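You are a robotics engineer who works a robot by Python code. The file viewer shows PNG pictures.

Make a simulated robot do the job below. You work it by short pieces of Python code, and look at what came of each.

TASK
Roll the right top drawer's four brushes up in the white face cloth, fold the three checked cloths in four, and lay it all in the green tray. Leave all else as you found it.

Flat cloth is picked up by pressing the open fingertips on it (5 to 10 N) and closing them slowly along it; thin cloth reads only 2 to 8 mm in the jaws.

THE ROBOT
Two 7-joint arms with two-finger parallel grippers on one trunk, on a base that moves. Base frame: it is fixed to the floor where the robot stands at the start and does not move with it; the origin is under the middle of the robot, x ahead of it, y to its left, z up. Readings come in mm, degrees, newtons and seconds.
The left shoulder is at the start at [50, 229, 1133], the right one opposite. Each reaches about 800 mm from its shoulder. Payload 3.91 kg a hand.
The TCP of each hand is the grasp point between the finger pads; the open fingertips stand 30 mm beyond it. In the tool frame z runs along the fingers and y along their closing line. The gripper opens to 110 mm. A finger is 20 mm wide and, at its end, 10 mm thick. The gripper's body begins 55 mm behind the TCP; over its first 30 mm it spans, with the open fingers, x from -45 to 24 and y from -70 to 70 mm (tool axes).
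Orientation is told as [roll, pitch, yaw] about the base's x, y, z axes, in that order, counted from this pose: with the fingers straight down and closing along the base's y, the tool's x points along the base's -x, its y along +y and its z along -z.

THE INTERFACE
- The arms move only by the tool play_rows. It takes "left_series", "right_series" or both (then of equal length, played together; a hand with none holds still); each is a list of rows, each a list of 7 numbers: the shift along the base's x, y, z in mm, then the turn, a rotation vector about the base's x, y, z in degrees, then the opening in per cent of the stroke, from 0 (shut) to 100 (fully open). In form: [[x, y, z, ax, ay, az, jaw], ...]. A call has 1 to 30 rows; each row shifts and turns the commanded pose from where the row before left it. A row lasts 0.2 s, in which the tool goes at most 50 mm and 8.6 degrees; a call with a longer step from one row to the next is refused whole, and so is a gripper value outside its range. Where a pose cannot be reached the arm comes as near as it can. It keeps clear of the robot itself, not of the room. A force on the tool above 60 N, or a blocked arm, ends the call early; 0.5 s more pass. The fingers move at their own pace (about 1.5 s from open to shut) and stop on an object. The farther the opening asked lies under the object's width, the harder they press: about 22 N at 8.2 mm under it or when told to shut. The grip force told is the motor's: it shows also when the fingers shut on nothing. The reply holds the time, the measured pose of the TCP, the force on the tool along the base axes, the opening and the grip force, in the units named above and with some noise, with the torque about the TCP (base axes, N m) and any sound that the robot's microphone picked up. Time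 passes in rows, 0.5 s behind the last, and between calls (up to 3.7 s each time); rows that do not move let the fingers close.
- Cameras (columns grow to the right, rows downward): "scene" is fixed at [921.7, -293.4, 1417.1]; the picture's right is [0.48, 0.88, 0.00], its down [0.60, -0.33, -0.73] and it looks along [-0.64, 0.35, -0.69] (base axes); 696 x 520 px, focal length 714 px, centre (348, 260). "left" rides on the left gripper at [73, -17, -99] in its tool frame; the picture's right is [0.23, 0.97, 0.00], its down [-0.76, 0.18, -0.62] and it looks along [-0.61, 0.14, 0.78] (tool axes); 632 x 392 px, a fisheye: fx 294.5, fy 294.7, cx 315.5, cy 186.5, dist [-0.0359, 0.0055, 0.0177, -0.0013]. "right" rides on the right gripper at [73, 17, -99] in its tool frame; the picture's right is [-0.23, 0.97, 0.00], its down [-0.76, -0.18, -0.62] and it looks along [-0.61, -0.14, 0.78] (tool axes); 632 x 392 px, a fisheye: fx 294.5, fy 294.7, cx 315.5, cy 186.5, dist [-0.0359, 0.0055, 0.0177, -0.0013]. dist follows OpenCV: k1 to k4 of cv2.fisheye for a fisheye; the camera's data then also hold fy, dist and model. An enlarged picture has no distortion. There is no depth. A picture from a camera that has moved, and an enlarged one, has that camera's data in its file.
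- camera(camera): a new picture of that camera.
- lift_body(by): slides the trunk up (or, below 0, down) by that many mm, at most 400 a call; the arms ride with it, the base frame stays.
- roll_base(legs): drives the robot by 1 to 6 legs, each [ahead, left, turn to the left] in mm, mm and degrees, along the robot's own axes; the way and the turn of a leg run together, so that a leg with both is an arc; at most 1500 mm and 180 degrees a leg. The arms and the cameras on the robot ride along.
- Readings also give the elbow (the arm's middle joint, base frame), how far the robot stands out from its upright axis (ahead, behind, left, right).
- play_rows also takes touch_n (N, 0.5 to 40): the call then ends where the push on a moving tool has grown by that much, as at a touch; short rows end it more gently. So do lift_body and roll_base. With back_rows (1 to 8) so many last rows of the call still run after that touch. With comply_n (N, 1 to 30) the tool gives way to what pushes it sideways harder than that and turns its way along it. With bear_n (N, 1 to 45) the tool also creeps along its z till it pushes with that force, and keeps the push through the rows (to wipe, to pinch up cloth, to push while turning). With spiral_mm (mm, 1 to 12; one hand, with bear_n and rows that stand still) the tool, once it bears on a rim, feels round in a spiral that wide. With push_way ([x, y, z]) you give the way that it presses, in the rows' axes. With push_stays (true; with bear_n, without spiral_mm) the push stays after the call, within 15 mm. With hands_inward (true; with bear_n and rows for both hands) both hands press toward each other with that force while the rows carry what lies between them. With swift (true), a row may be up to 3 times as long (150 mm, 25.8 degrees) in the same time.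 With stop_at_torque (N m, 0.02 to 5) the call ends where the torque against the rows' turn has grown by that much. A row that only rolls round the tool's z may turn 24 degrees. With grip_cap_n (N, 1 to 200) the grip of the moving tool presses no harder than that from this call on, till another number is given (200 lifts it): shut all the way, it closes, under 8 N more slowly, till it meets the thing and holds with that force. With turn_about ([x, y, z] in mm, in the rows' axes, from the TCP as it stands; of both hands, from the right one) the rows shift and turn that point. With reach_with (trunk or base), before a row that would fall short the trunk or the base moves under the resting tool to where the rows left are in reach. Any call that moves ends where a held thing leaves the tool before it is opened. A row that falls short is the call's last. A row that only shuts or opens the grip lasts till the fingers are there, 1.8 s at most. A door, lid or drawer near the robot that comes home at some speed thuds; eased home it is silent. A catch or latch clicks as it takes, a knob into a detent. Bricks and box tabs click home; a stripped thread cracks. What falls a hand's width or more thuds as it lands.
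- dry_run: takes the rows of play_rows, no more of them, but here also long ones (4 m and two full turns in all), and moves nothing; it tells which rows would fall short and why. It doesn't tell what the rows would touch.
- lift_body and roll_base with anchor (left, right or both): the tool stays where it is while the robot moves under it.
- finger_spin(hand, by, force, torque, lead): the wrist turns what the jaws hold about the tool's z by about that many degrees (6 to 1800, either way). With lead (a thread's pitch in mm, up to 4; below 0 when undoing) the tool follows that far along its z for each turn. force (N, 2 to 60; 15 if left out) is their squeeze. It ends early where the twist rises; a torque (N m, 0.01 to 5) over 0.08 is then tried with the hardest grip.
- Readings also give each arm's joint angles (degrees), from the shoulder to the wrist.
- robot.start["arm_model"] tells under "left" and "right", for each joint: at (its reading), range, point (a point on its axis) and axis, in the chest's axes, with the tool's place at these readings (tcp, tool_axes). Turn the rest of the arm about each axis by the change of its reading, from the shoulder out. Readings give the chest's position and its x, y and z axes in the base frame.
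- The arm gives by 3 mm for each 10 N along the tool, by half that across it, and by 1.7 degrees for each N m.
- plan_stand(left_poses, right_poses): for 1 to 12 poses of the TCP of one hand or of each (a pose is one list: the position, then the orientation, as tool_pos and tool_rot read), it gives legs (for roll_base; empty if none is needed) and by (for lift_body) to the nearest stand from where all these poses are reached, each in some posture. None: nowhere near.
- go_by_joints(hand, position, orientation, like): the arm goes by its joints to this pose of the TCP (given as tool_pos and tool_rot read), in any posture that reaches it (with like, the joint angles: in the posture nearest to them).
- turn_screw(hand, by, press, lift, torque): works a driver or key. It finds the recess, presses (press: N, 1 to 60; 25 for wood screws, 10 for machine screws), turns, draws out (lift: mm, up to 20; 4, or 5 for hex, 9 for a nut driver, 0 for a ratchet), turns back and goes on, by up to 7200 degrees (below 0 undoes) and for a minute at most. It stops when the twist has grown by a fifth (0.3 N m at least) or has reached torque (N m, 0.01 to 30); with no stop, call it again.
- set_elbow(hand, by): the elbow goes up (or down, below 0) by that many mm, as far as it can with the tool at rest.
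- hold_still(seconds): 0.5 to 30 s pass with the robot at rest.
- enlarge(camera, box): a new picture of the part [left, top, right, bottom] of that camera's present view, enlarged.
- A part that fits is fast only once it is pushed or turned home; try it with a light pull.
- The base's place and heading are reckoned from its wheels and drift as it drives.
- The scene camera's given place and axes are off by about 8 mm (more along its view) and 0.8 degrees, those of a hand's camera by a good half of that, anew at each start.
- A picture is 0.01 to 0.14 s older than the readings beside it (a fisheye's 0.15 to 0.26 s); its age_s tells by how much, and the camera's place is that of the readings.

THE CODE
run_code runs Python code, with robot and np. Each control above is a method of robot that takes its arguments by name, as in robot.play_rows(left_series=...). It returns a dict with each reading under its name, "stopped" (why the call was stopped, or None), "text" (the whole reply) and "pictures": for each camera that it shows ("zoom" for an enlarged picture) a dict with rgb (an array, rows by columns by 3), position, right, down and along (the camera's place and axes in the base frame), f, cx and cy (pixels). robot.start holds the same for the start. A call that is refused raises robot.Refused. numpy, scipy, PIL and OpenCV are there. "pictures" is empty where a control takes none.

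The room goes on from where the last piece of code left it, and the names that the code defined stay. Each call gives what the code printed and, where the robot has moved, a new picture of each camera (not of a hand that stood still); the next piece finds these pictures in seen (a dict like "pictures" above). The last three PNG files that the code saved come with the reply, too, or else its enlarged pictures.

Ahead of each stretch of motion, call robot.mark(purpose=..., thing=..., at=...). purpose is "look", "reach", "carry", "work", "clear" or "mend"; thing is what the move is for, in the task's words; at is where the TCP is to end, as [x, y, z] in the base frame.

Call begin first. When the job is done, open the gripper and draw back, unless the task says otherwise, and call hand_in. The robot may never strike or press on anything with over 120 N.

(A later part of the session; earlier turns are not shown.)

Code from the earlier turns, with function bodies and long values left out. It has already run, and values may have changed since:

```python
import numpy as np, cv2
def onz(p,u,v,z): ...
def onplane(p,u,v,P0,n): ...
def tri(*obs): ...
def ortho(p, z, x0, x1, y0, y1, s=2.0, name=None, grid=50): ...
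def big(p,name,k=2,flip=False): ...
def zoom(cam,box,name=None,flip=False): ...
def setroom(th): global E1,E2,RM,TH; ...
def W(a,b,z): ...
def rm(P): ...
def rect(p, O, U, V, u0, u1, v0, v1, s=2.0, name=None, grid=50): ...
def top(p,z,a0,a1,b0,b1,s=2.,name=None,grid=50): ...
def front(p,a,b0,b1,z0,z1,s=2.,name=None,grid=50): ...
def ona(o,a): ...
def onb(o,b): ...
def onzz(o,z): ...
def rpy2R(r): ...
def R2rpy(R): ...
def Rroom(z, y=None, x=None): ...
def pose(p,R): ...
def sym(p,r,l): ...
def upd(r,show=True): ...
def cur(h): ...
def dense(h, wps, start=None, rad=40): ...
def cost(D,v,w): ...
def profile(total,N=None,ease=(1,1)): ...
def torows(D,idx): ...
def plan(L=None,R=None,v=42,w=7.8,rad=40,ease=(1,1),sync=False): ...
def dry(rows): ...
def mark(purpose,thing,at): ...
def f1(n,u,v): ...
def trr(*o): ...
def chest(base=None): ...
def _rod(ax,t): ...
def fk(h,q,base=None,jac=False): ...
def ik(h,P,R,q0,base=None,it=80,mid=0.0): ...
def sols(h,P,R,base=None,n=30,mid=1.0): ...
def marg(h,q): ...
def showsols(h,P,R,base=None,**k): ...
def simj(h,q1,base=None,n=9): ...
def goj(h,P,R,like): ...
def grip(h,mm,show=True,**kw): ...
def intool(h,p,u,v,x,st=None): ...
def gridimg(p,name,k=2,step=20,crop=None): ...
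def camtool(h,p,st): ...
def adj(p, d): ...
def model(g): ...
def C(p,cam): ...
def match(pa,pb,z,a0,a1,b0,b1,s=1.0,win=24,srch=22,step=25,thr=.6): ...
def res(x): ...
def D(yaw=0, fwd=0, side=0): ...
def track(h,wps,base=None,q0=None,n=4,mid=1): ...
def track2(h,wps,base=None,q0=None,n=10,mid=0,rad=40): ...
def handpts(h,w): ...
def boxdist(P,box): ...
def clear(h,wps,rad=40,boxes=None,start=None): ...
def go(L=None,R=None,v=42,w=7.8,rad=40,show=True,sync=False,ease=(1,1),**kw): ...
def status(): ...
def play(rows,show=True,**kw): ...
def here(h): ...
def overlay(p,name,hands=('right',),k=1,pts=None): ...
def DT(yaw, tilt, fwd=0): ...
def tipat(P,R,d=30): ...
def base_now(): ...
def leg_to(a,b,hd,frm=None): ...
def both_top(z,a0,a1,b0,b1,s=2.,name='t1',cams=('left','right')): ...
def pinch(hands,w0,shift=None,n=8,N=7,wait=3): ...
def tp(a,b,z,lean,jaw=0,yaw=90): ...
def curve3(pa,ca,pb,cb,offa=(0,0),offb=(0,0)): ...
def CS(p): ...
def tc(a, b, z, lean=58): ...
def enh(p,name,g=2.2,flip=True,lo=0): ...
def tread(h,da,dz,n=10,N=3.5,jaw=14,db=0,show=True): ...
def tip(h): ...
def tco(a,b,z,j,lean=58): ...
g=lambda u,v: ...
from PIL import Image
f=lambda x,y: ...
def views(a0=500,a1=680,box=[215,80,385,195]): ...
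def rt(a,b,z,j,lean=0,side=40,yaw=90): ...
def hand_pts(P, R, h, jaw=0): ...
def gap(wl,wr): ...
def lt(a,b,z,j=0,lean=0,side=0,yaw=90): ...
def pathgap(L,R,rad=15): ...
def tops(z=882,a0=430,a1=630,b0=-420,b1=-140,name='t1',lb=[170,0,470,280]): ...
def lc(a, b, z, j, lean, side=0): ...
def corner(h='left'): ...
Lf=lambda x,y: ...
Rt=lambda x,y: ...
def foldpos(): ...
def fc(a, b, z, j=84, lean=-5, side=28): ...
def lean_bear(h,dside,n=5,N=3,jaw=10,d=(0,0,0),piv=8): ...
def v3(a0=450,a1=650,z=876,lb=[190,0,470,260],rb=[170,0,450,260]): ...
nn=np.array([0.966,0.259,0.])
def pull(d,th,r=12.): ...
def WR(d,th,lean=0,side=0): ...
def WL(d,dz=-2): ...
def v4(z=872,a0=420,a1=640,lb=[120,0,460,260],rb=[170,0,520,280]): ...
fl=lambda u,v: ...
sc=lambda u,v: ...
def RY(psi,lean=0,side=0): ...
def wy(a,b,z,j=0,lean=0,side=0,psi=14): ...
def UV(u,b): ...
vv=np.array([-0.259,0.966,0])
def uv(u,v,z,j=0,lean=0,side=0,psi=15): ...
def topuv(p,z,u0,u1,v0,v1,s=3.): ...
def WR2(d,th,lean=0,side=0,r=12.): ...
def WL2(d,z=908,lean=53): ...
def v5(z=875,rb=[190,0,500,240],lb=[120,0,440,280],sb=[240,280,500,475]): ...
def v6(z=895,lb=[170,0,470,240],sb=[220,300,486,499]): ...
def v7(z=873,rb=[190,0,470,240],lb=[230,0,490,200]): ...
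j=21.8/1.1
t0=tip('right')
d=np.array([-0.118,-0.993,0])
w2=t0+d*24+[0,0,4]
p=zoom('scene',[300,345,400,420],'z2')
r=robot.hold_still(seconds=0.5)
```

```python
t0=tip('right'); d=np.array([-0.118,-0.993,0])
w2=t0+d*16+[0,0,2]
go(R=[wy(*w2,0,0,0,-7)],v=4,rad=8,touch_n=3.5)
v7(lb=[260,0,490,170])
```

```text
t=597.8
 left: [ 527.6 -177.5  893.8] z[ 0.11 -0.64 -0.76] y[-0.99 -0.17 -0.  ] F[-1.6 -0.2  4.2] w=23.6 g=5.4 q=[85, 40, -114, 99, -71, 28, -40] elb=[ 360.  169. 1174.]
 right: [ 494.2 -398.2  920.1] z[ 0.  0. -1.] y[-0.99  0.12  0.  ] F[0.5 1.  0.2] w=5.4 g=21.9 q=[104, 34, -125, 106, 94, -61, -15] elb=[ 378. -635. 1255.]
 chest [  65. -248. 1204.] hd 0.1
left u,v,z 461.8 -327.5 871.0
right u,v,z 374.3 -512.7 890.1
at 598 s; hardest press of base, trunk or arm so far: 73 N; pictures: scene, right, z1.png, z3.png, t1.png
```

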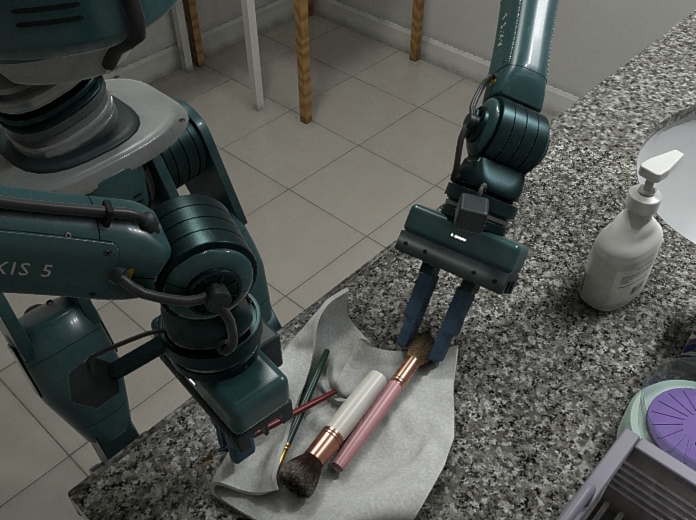

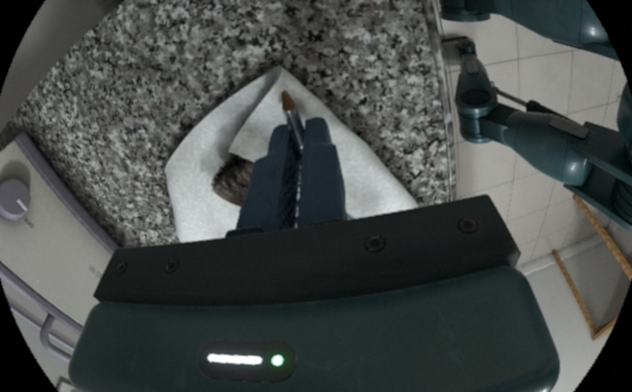

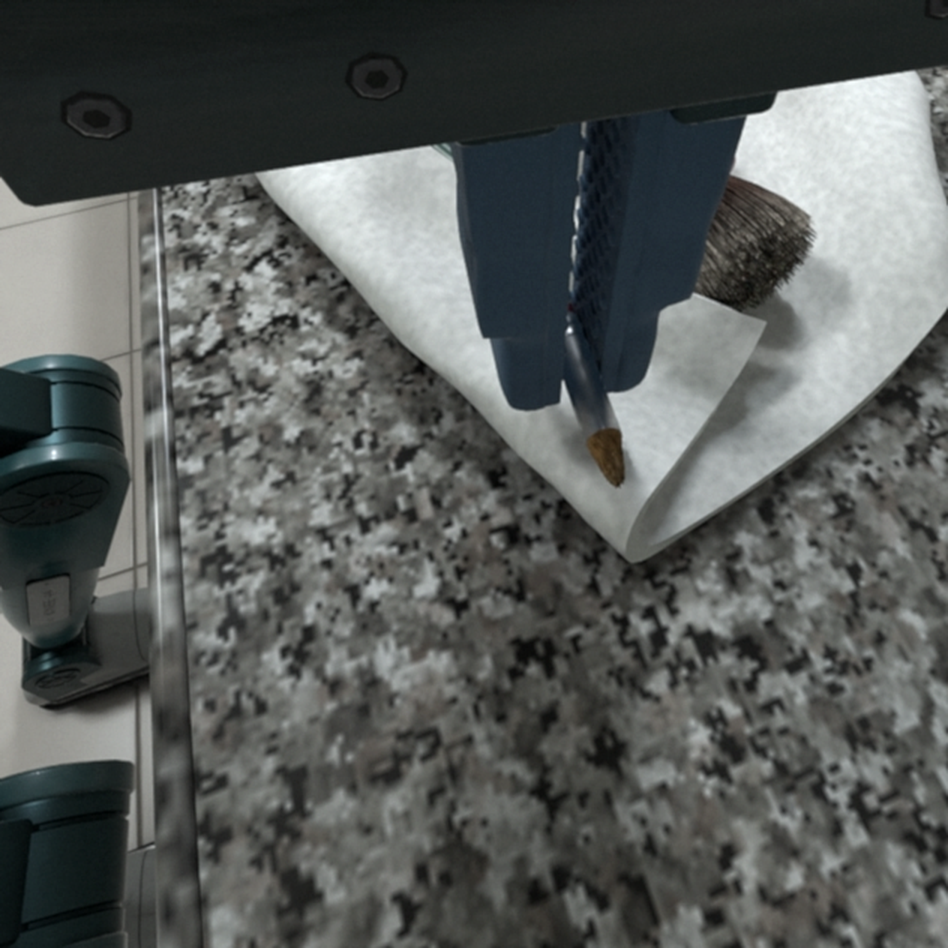

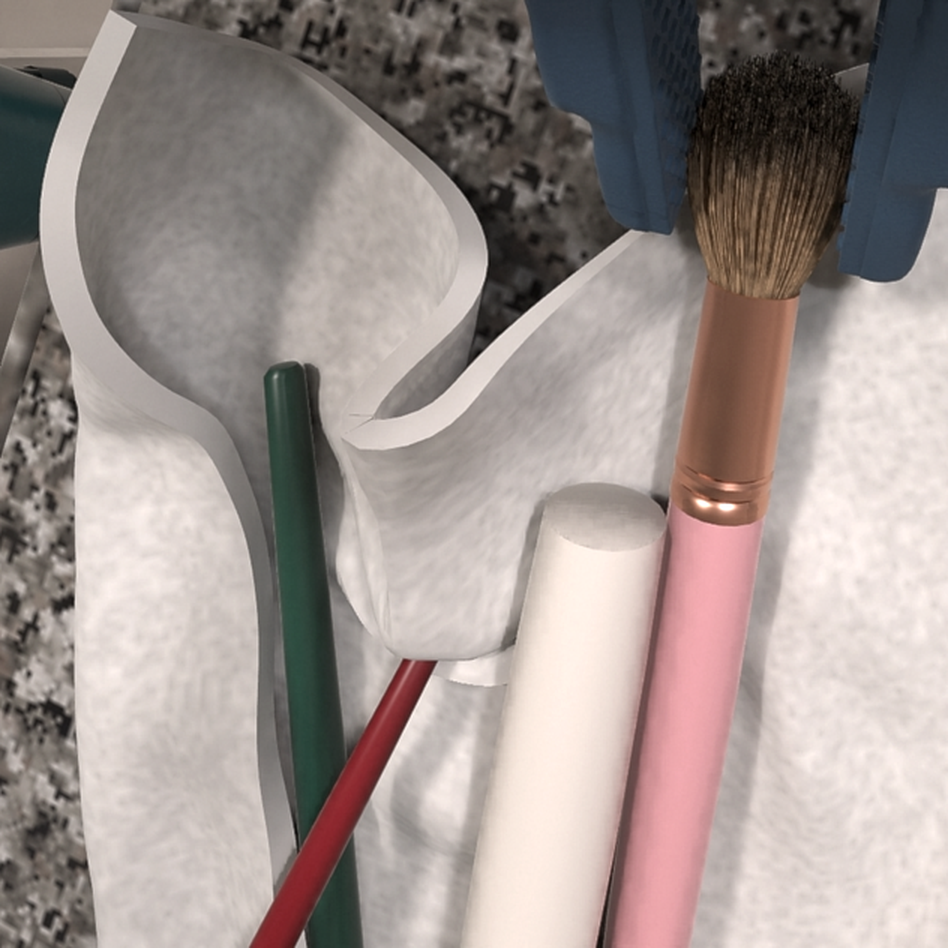

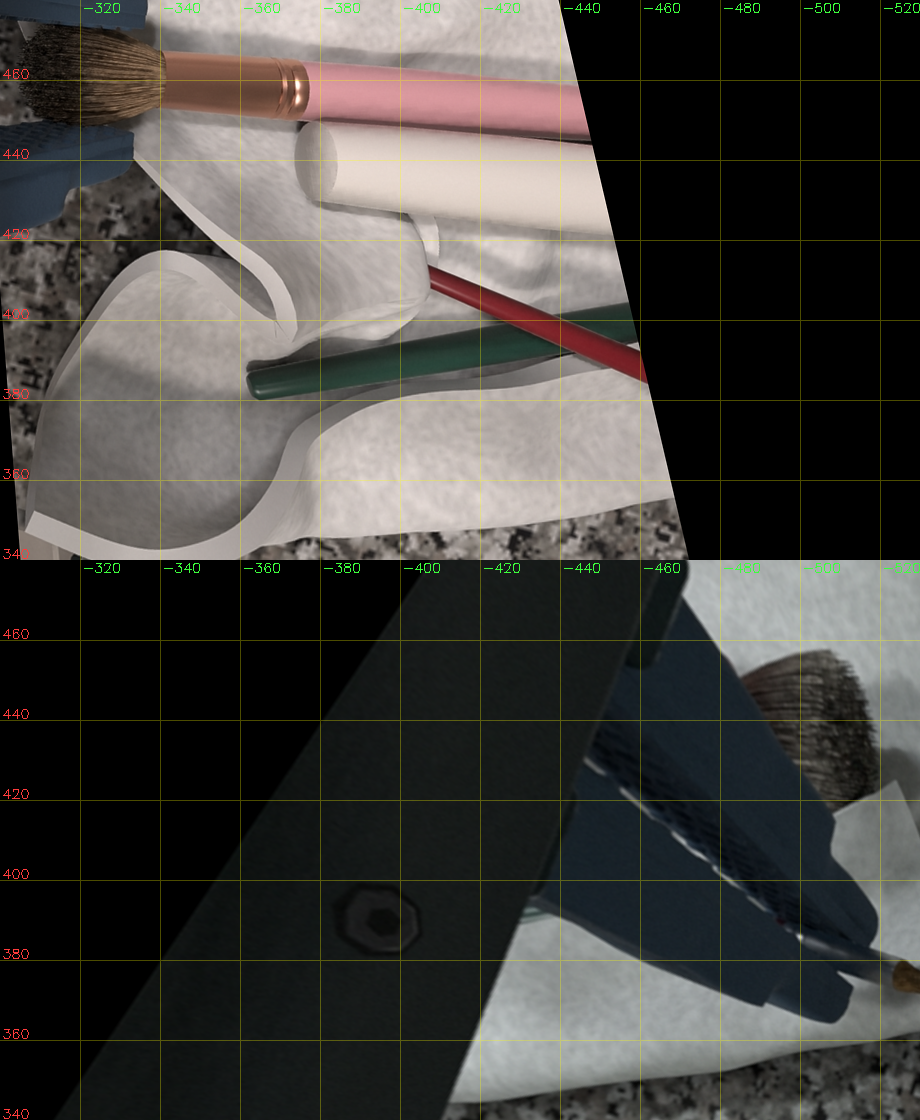

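```python
t0=tip('right'); d=np.array([-0.118,-0.993,0])
w2=t0-d*22+[0,0,0]
wR=wy(*w2,0,0,0,-7)
for s in (-25,-30,-35,-40):
    print(s,gap(uv(413,-402,900,14,0,s,-7),wR),gap(uv(413,-402,872,7,0,s,-7),wR))
```

```text
-25 15.5 9.9
-30 26.3 22.7
-35 39.0 35.9
-40 52.0 49.1
at 598 s; hardest press of base, trunk or arm so far: 73 N; pictures: none, as the robot has not moved
```

```python
mark('mend','red brush',wR[0])
go(R=[wR],v=12,show=False)
wL=uv(412,-402,912,15,0,-33,-7)
mark('mend','white face cloth',wL[0])
play({'left_series':[[0,0,2,0,0,0,33/1.1]]},show=False)
go(L=[uv(461,-326,905,33,0,-40,10),uv(440,-360,922,22,0,-36,0),wL],v=30,rad=20)
v7(lb=[200,0,460,200])
```

```text
t=601.5
 left: [ 503.9 -266.1  937. ] z[-0.07 -0.54 -0.84] y[-0.99  0.13 -0.  ] F[-0.8 -0.1 -0.1] w=14.5 g=0.1 q=[91, 25, -111, 95, -70, 42, -39] elb=[ 404.   95. 1201.]
 right: [ 497.  -376.7  920.5] z[ 0.  0. -1.] y[-0.99  0.12  0.  ] F[ 0.1 -0.3  0.2] w=5.4 g=21.6 q=[102, 30, -123, 104, 94, -62, -13] elb=[ 387. -618. 1253.]
 chest [  65. -248. 1204.] hd 0.1
left u,v,z 411.7 -402.7 911.8
right u,v,z 382.5 -492.6 890.5
at 601 s; hardest press of base, trunk or arm so far: 73 N; pictures: scene, right, left, z1.png, z3.png, t1.png
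```

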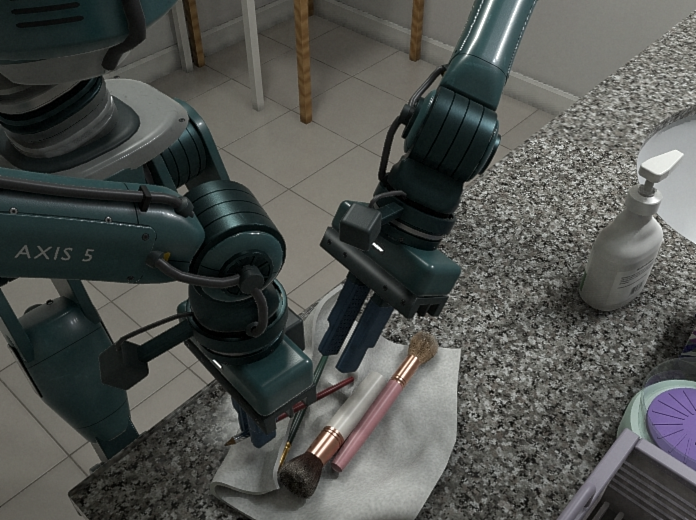

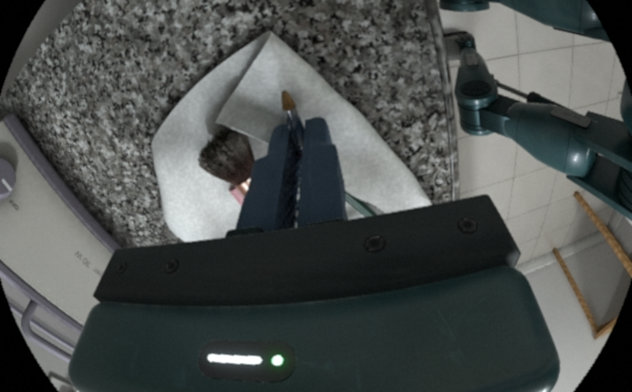

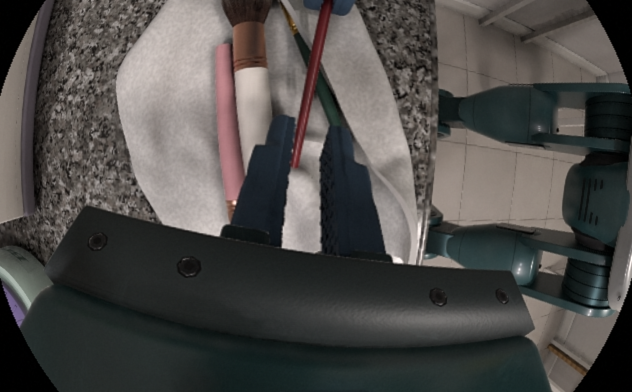

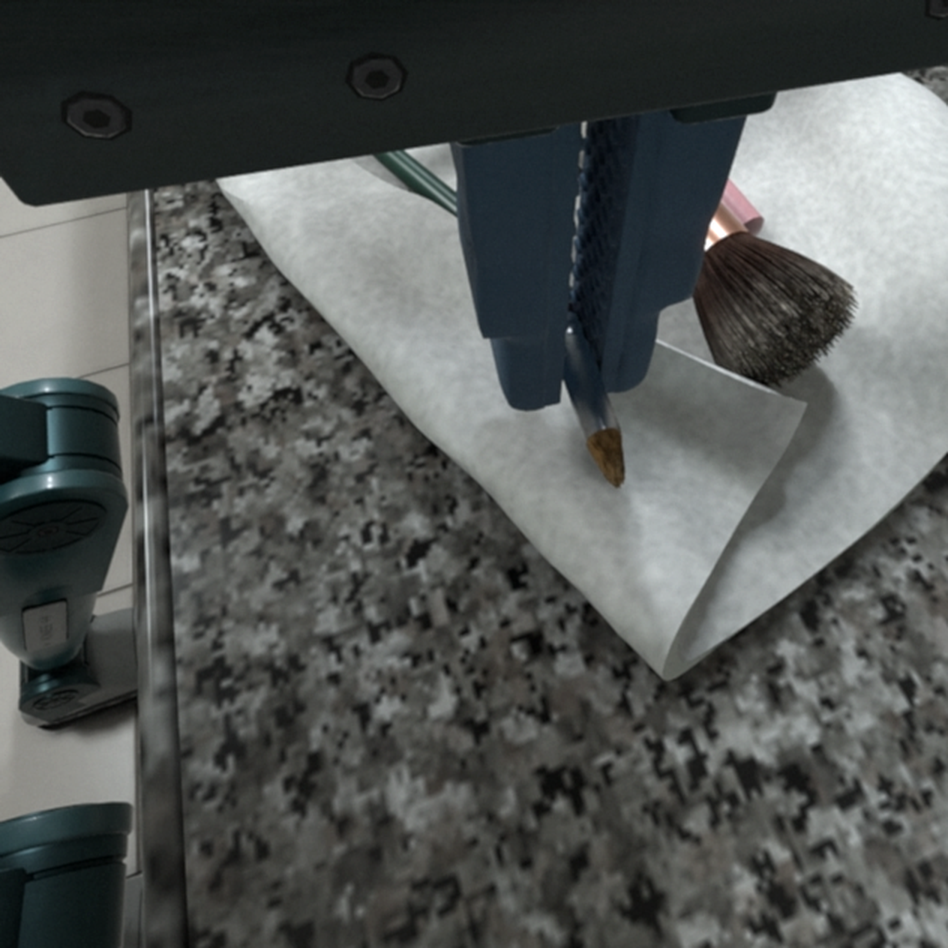

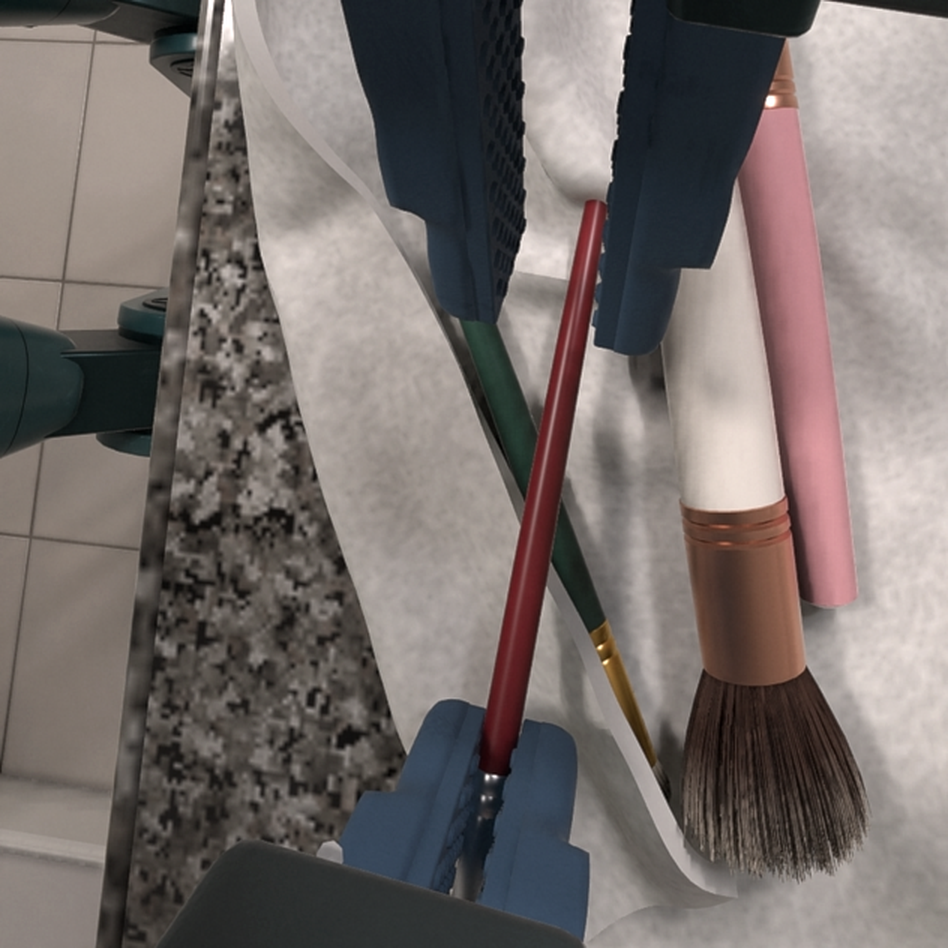

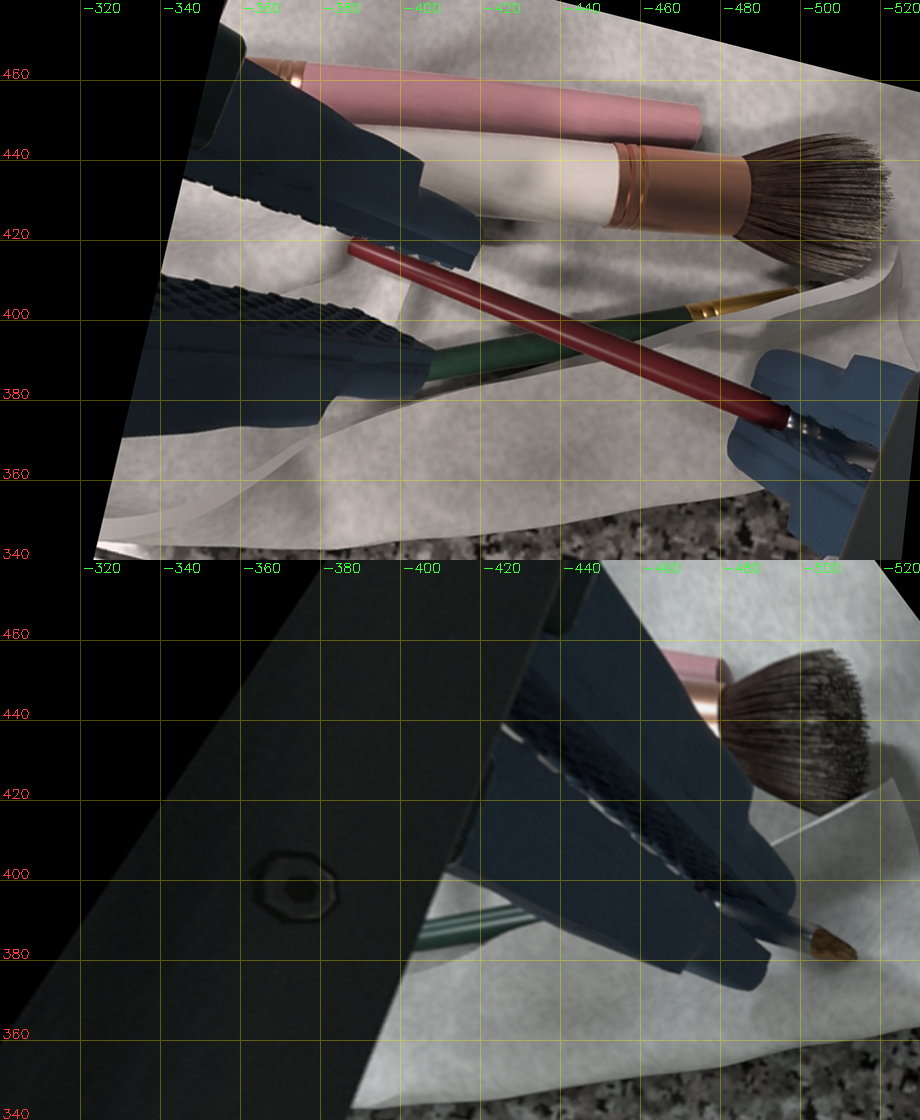

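```python
wL=uv(411,-405,870,9,0,-33,-7)
mark('mend','white face cloth',wL[0])
go(L=[uv(411.3,-404,888,11.5,0,-33,-7),uv(411,-405,876,11,0,-33,-7),uv(411,-405,870.5,8,0,-33,-7)],v=14,rad=4,show=False)
play({'left_series':[[0,0,0,0,0,0,7.5/1.1]]*4},bear_n=4,push_way=[0,0,-1],push_stays=True)
v7(lb=[200,0,460,200])
```

```text
t=604.6
 left: [ 504.4 -268.   891.9] z[-0.07 -0.54 -0.84] y[-0.99  0.12  0.  ] F[-0.6  0.3  3.2] w=7.3 g=0.4 q=[86, 23, -113, 91, -71, 38, -42] elb=[ 406.   84. 1177.]
 right: [ 496.8 -376.7  920.3] z[-0. -0. -1.] y[-0.99  0.12  0.  ] F[-0.4 -0.5 -0.1] w=5.4 g=22.1 q=[102, 30, -123, 104, 94, -62, -13] elb=[ 388. -618. 1253.]
 chest [  65. -248. 1204.] hd 0.1
left u,v,z 411.7 -404.7 866.7
right u,v,z 382.3 -492.7 890.3
at 605 s; hardest press of base, trunk or arm so far: 73 N; pictures: scene, left, z1.png, z3.png, t1.png
```

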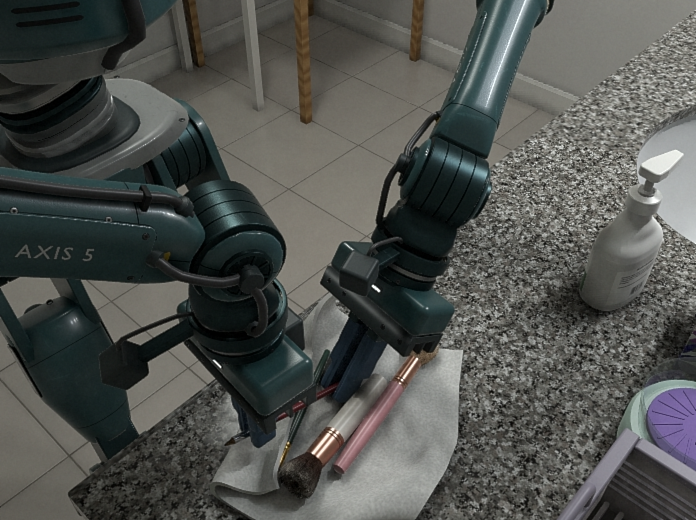

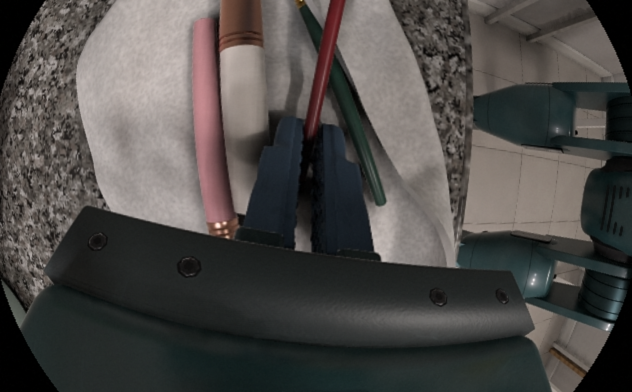

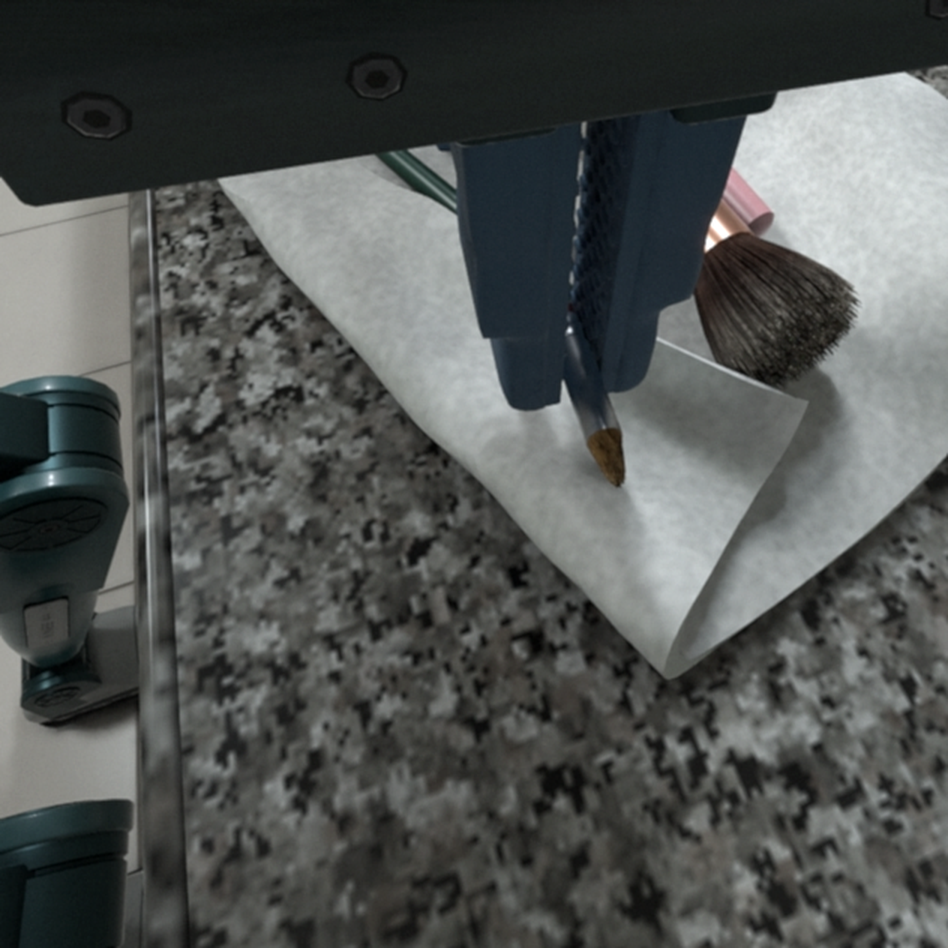

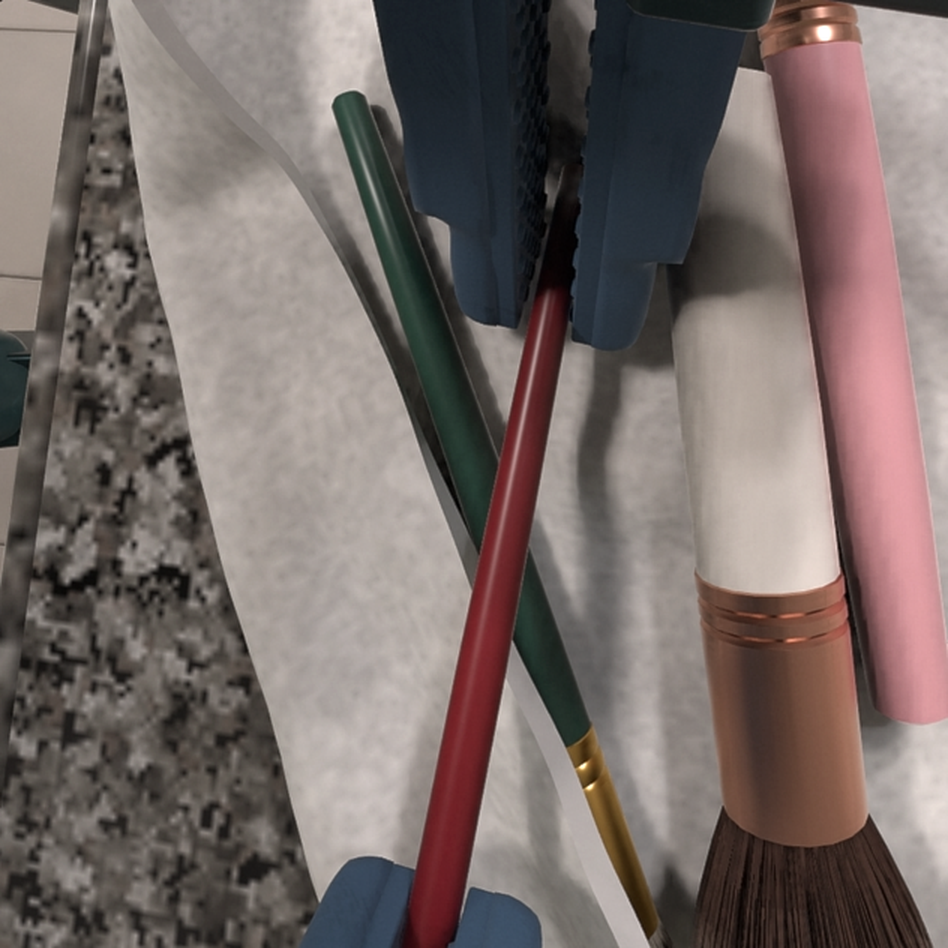

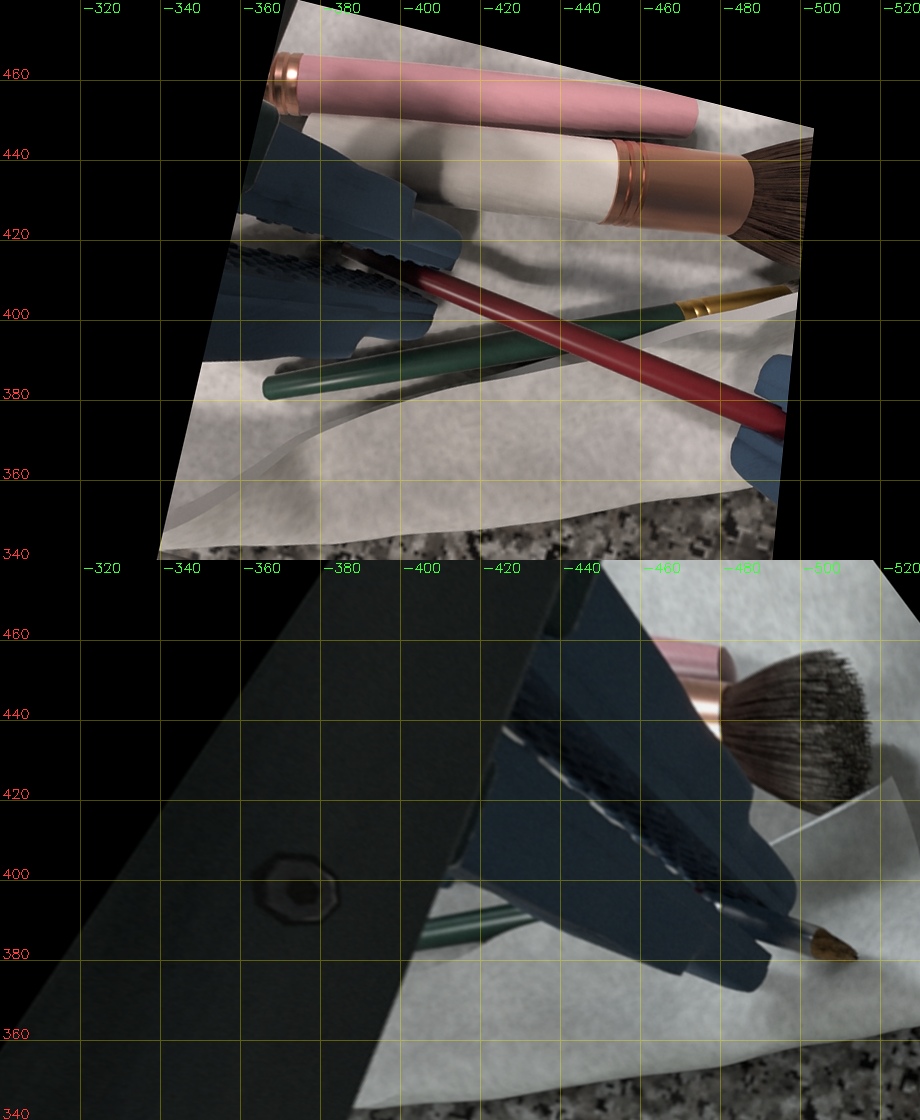

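```python
t0=tip('right'); d=np.array([-0.118,-0.993,0])
w2=t0+d*48+[0,0,9]
mark('mend','red brush',w2+[0,0,30])
go(R=[wy(*w2,0,0,0,-7)],v=8,rad=8)
v7(lb=[200,0,460,200])
```

```text
t=607.2
 left: [ 504.  -268.1  891.7] z[-0.07 -0.54 -0.84] y[-0.99  0.12 -0.  ] F[-1.  -0.8  3.9] w=7.3 g=0.1 q=[86, 23, -113, 92, -71, 38, -42] elb=[ 407.   85. 1176.]
 right: [ 490.8 -423.9  929.7] z[ 0.  0. -1.] y[-0.99  0.13  0.  ] F[ 0.1 -0.1  0.1] w=5.4 g=21.8 q=[105, 39, -125, 109, 93, -63, -17] elb=[ 361. -658. 1256.]
 chest [  65. -248. 1204.] hd 0.1
left u,v,z 411.3 -404.7 866.6
right u,v,z 364.3 -536.6 899.7
at 607 s; hardest press of base, trunk or arm so far: 73 N; pictures: scene, right, z1.png, z3.png, t1.png
```

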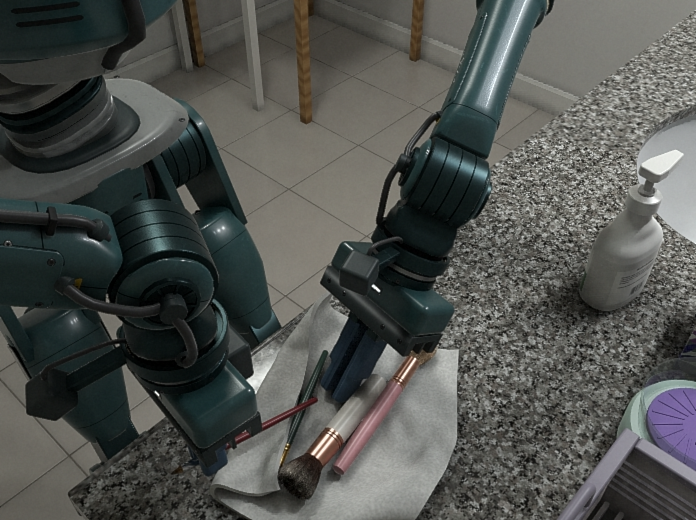

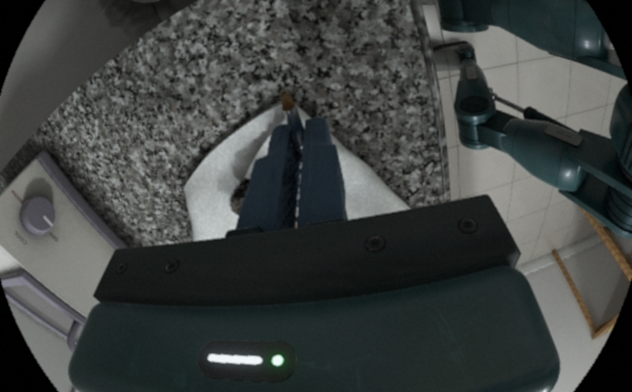

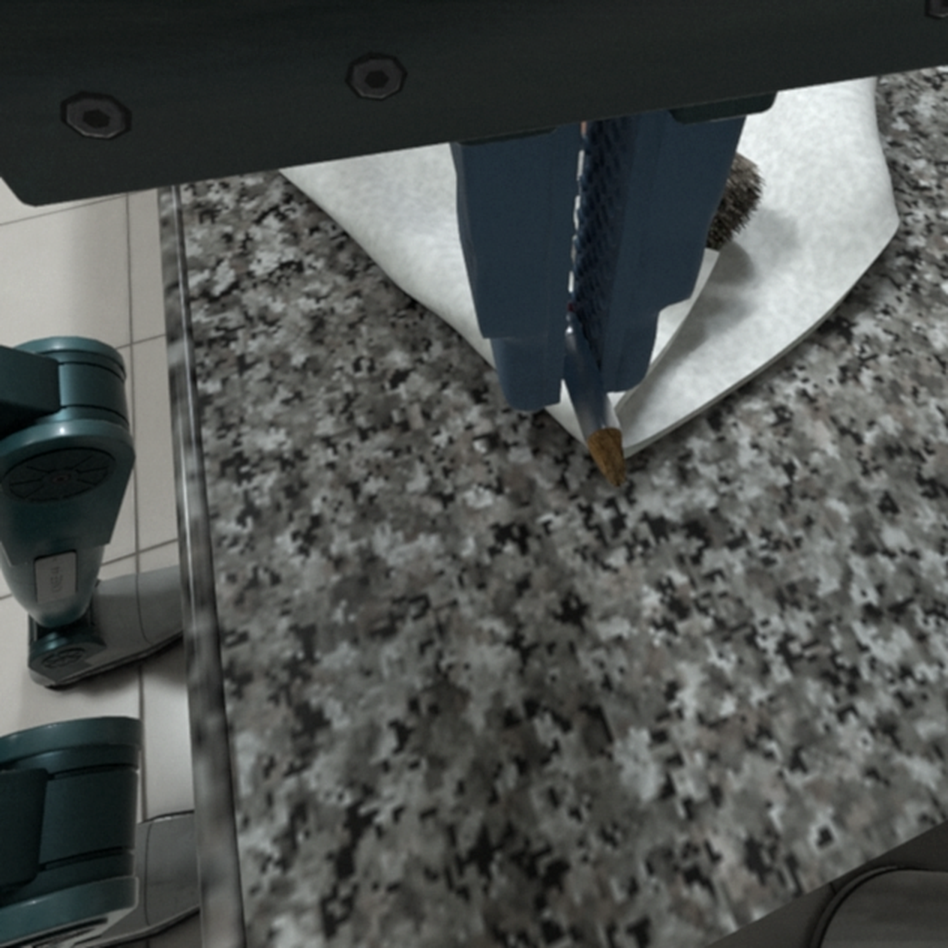

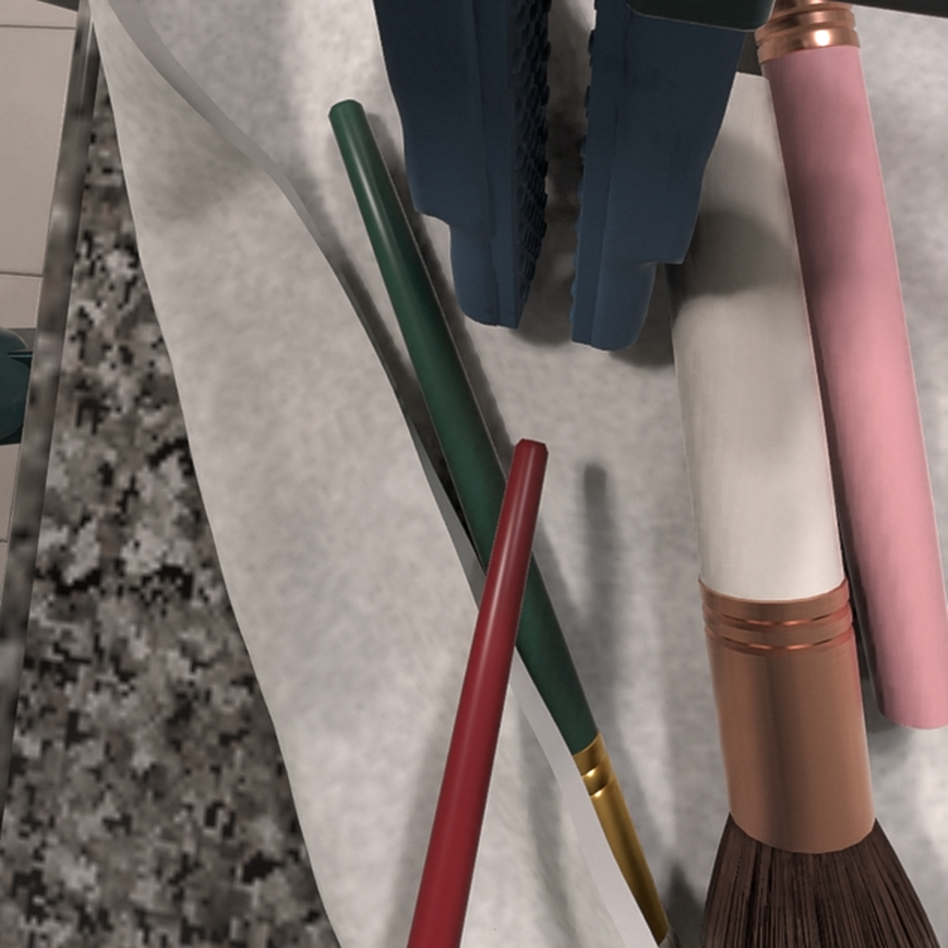

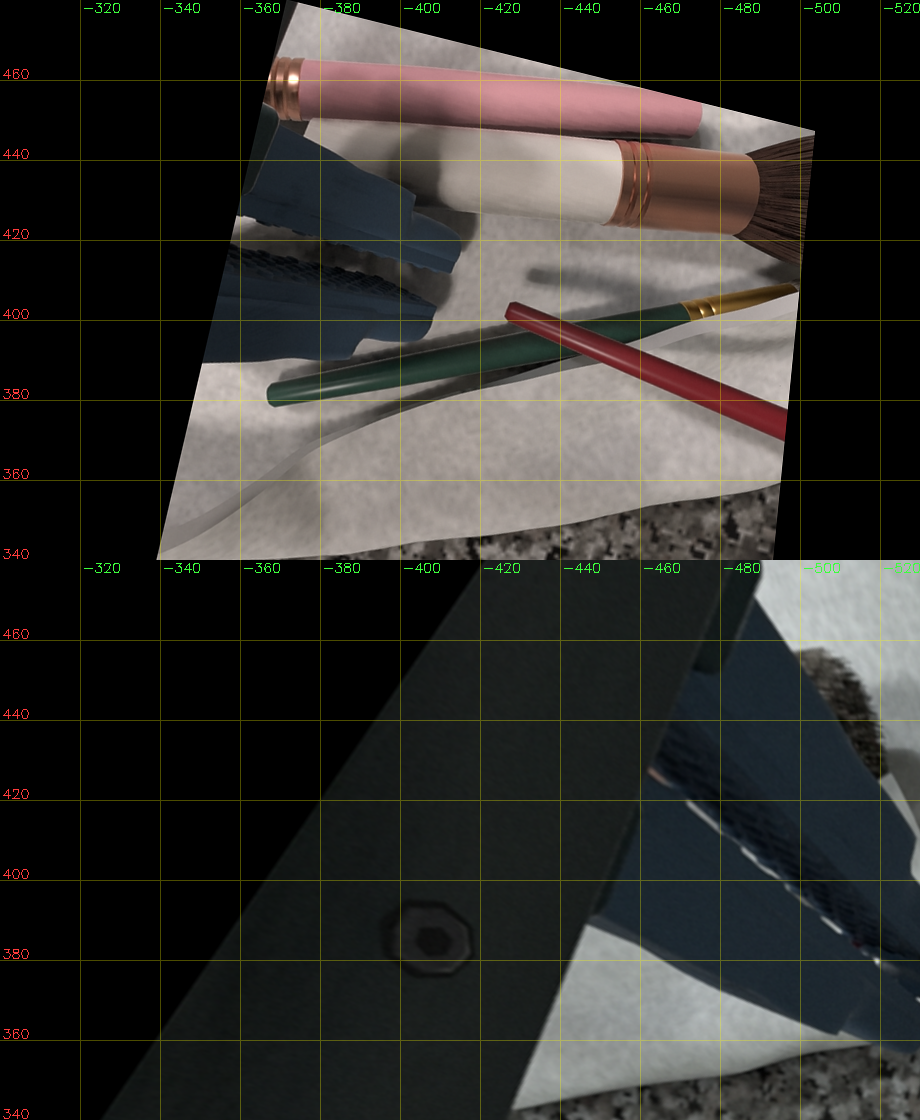

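```python
wL=uv(440,-262,965,20,0,-30,15)
wR=uv(400,-560,935,0,0,8,10)
mark('clear','white face cloth',wL[0])
go(L=[uv(412,-398,895,12,0,-33,-7),uv(420,-350,945,20,0,-32,5),wL],R=[uv(366,-540,915,0,0,2,-5),wR],v=36,rad=25)
def v8(z=866,lb=[120,0,520,240],sb=[190,270,490,520],s=2.6,u=(320,560),v=(-590,-250)):
    pl=C(zoom('left',lb),'left'); ps=CS(zoom('scene',sb))
    enh(zoom('left',lb,'z3'),'z3',1.1,True); enh(zoom('scene',sb,'z2'),'z2',1.3,False)
    Image.fromarray(np.vstack([topuv(pl,z,u[0],u[1],v[0],v[1],s),topuv(ps,z,u[0],u[1],v[0],v[1],s)])).save('t1.png')
    for h in('left','right'): t=tip(h); print(h,'u,v,z',round(t@nn,1),round(t@vv,1),t[2].round(1))
v8()
```

```text
t=609.1
 left: [ 488.7 -125.   989.8] z[ 0.13 -0.48 -0.87] y[-0.97 -0.26  0.  ] F[-0.9  0.  -0.1] w=19.2 g=0.1 q=[108, 50, -121, 117, -78, 41, -17] elb=[ 318.  209. 1257.]
 right: [ 532.  -441.4  964.4] z[-0.03  0.14 -0.99] y[-0.99 -0.17  0.  ] F[ 0.1 -0.1  0.2] w=5.4 g=22.0 q=[104, 44, -119, 100, 104, -65, -50] elb=[ 346. -678. 1253.]
 chest [  65. -248. 1204.] hd 0.1
left u,v,z 439.7 -262.3 963.8
right u,v,z 400.0 -560.0 934.7
at 609 s; hardest press of base, trunk or arm so far: 73 N; pictures: scene, right, left, z3.png, z2.png, t1.png
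```

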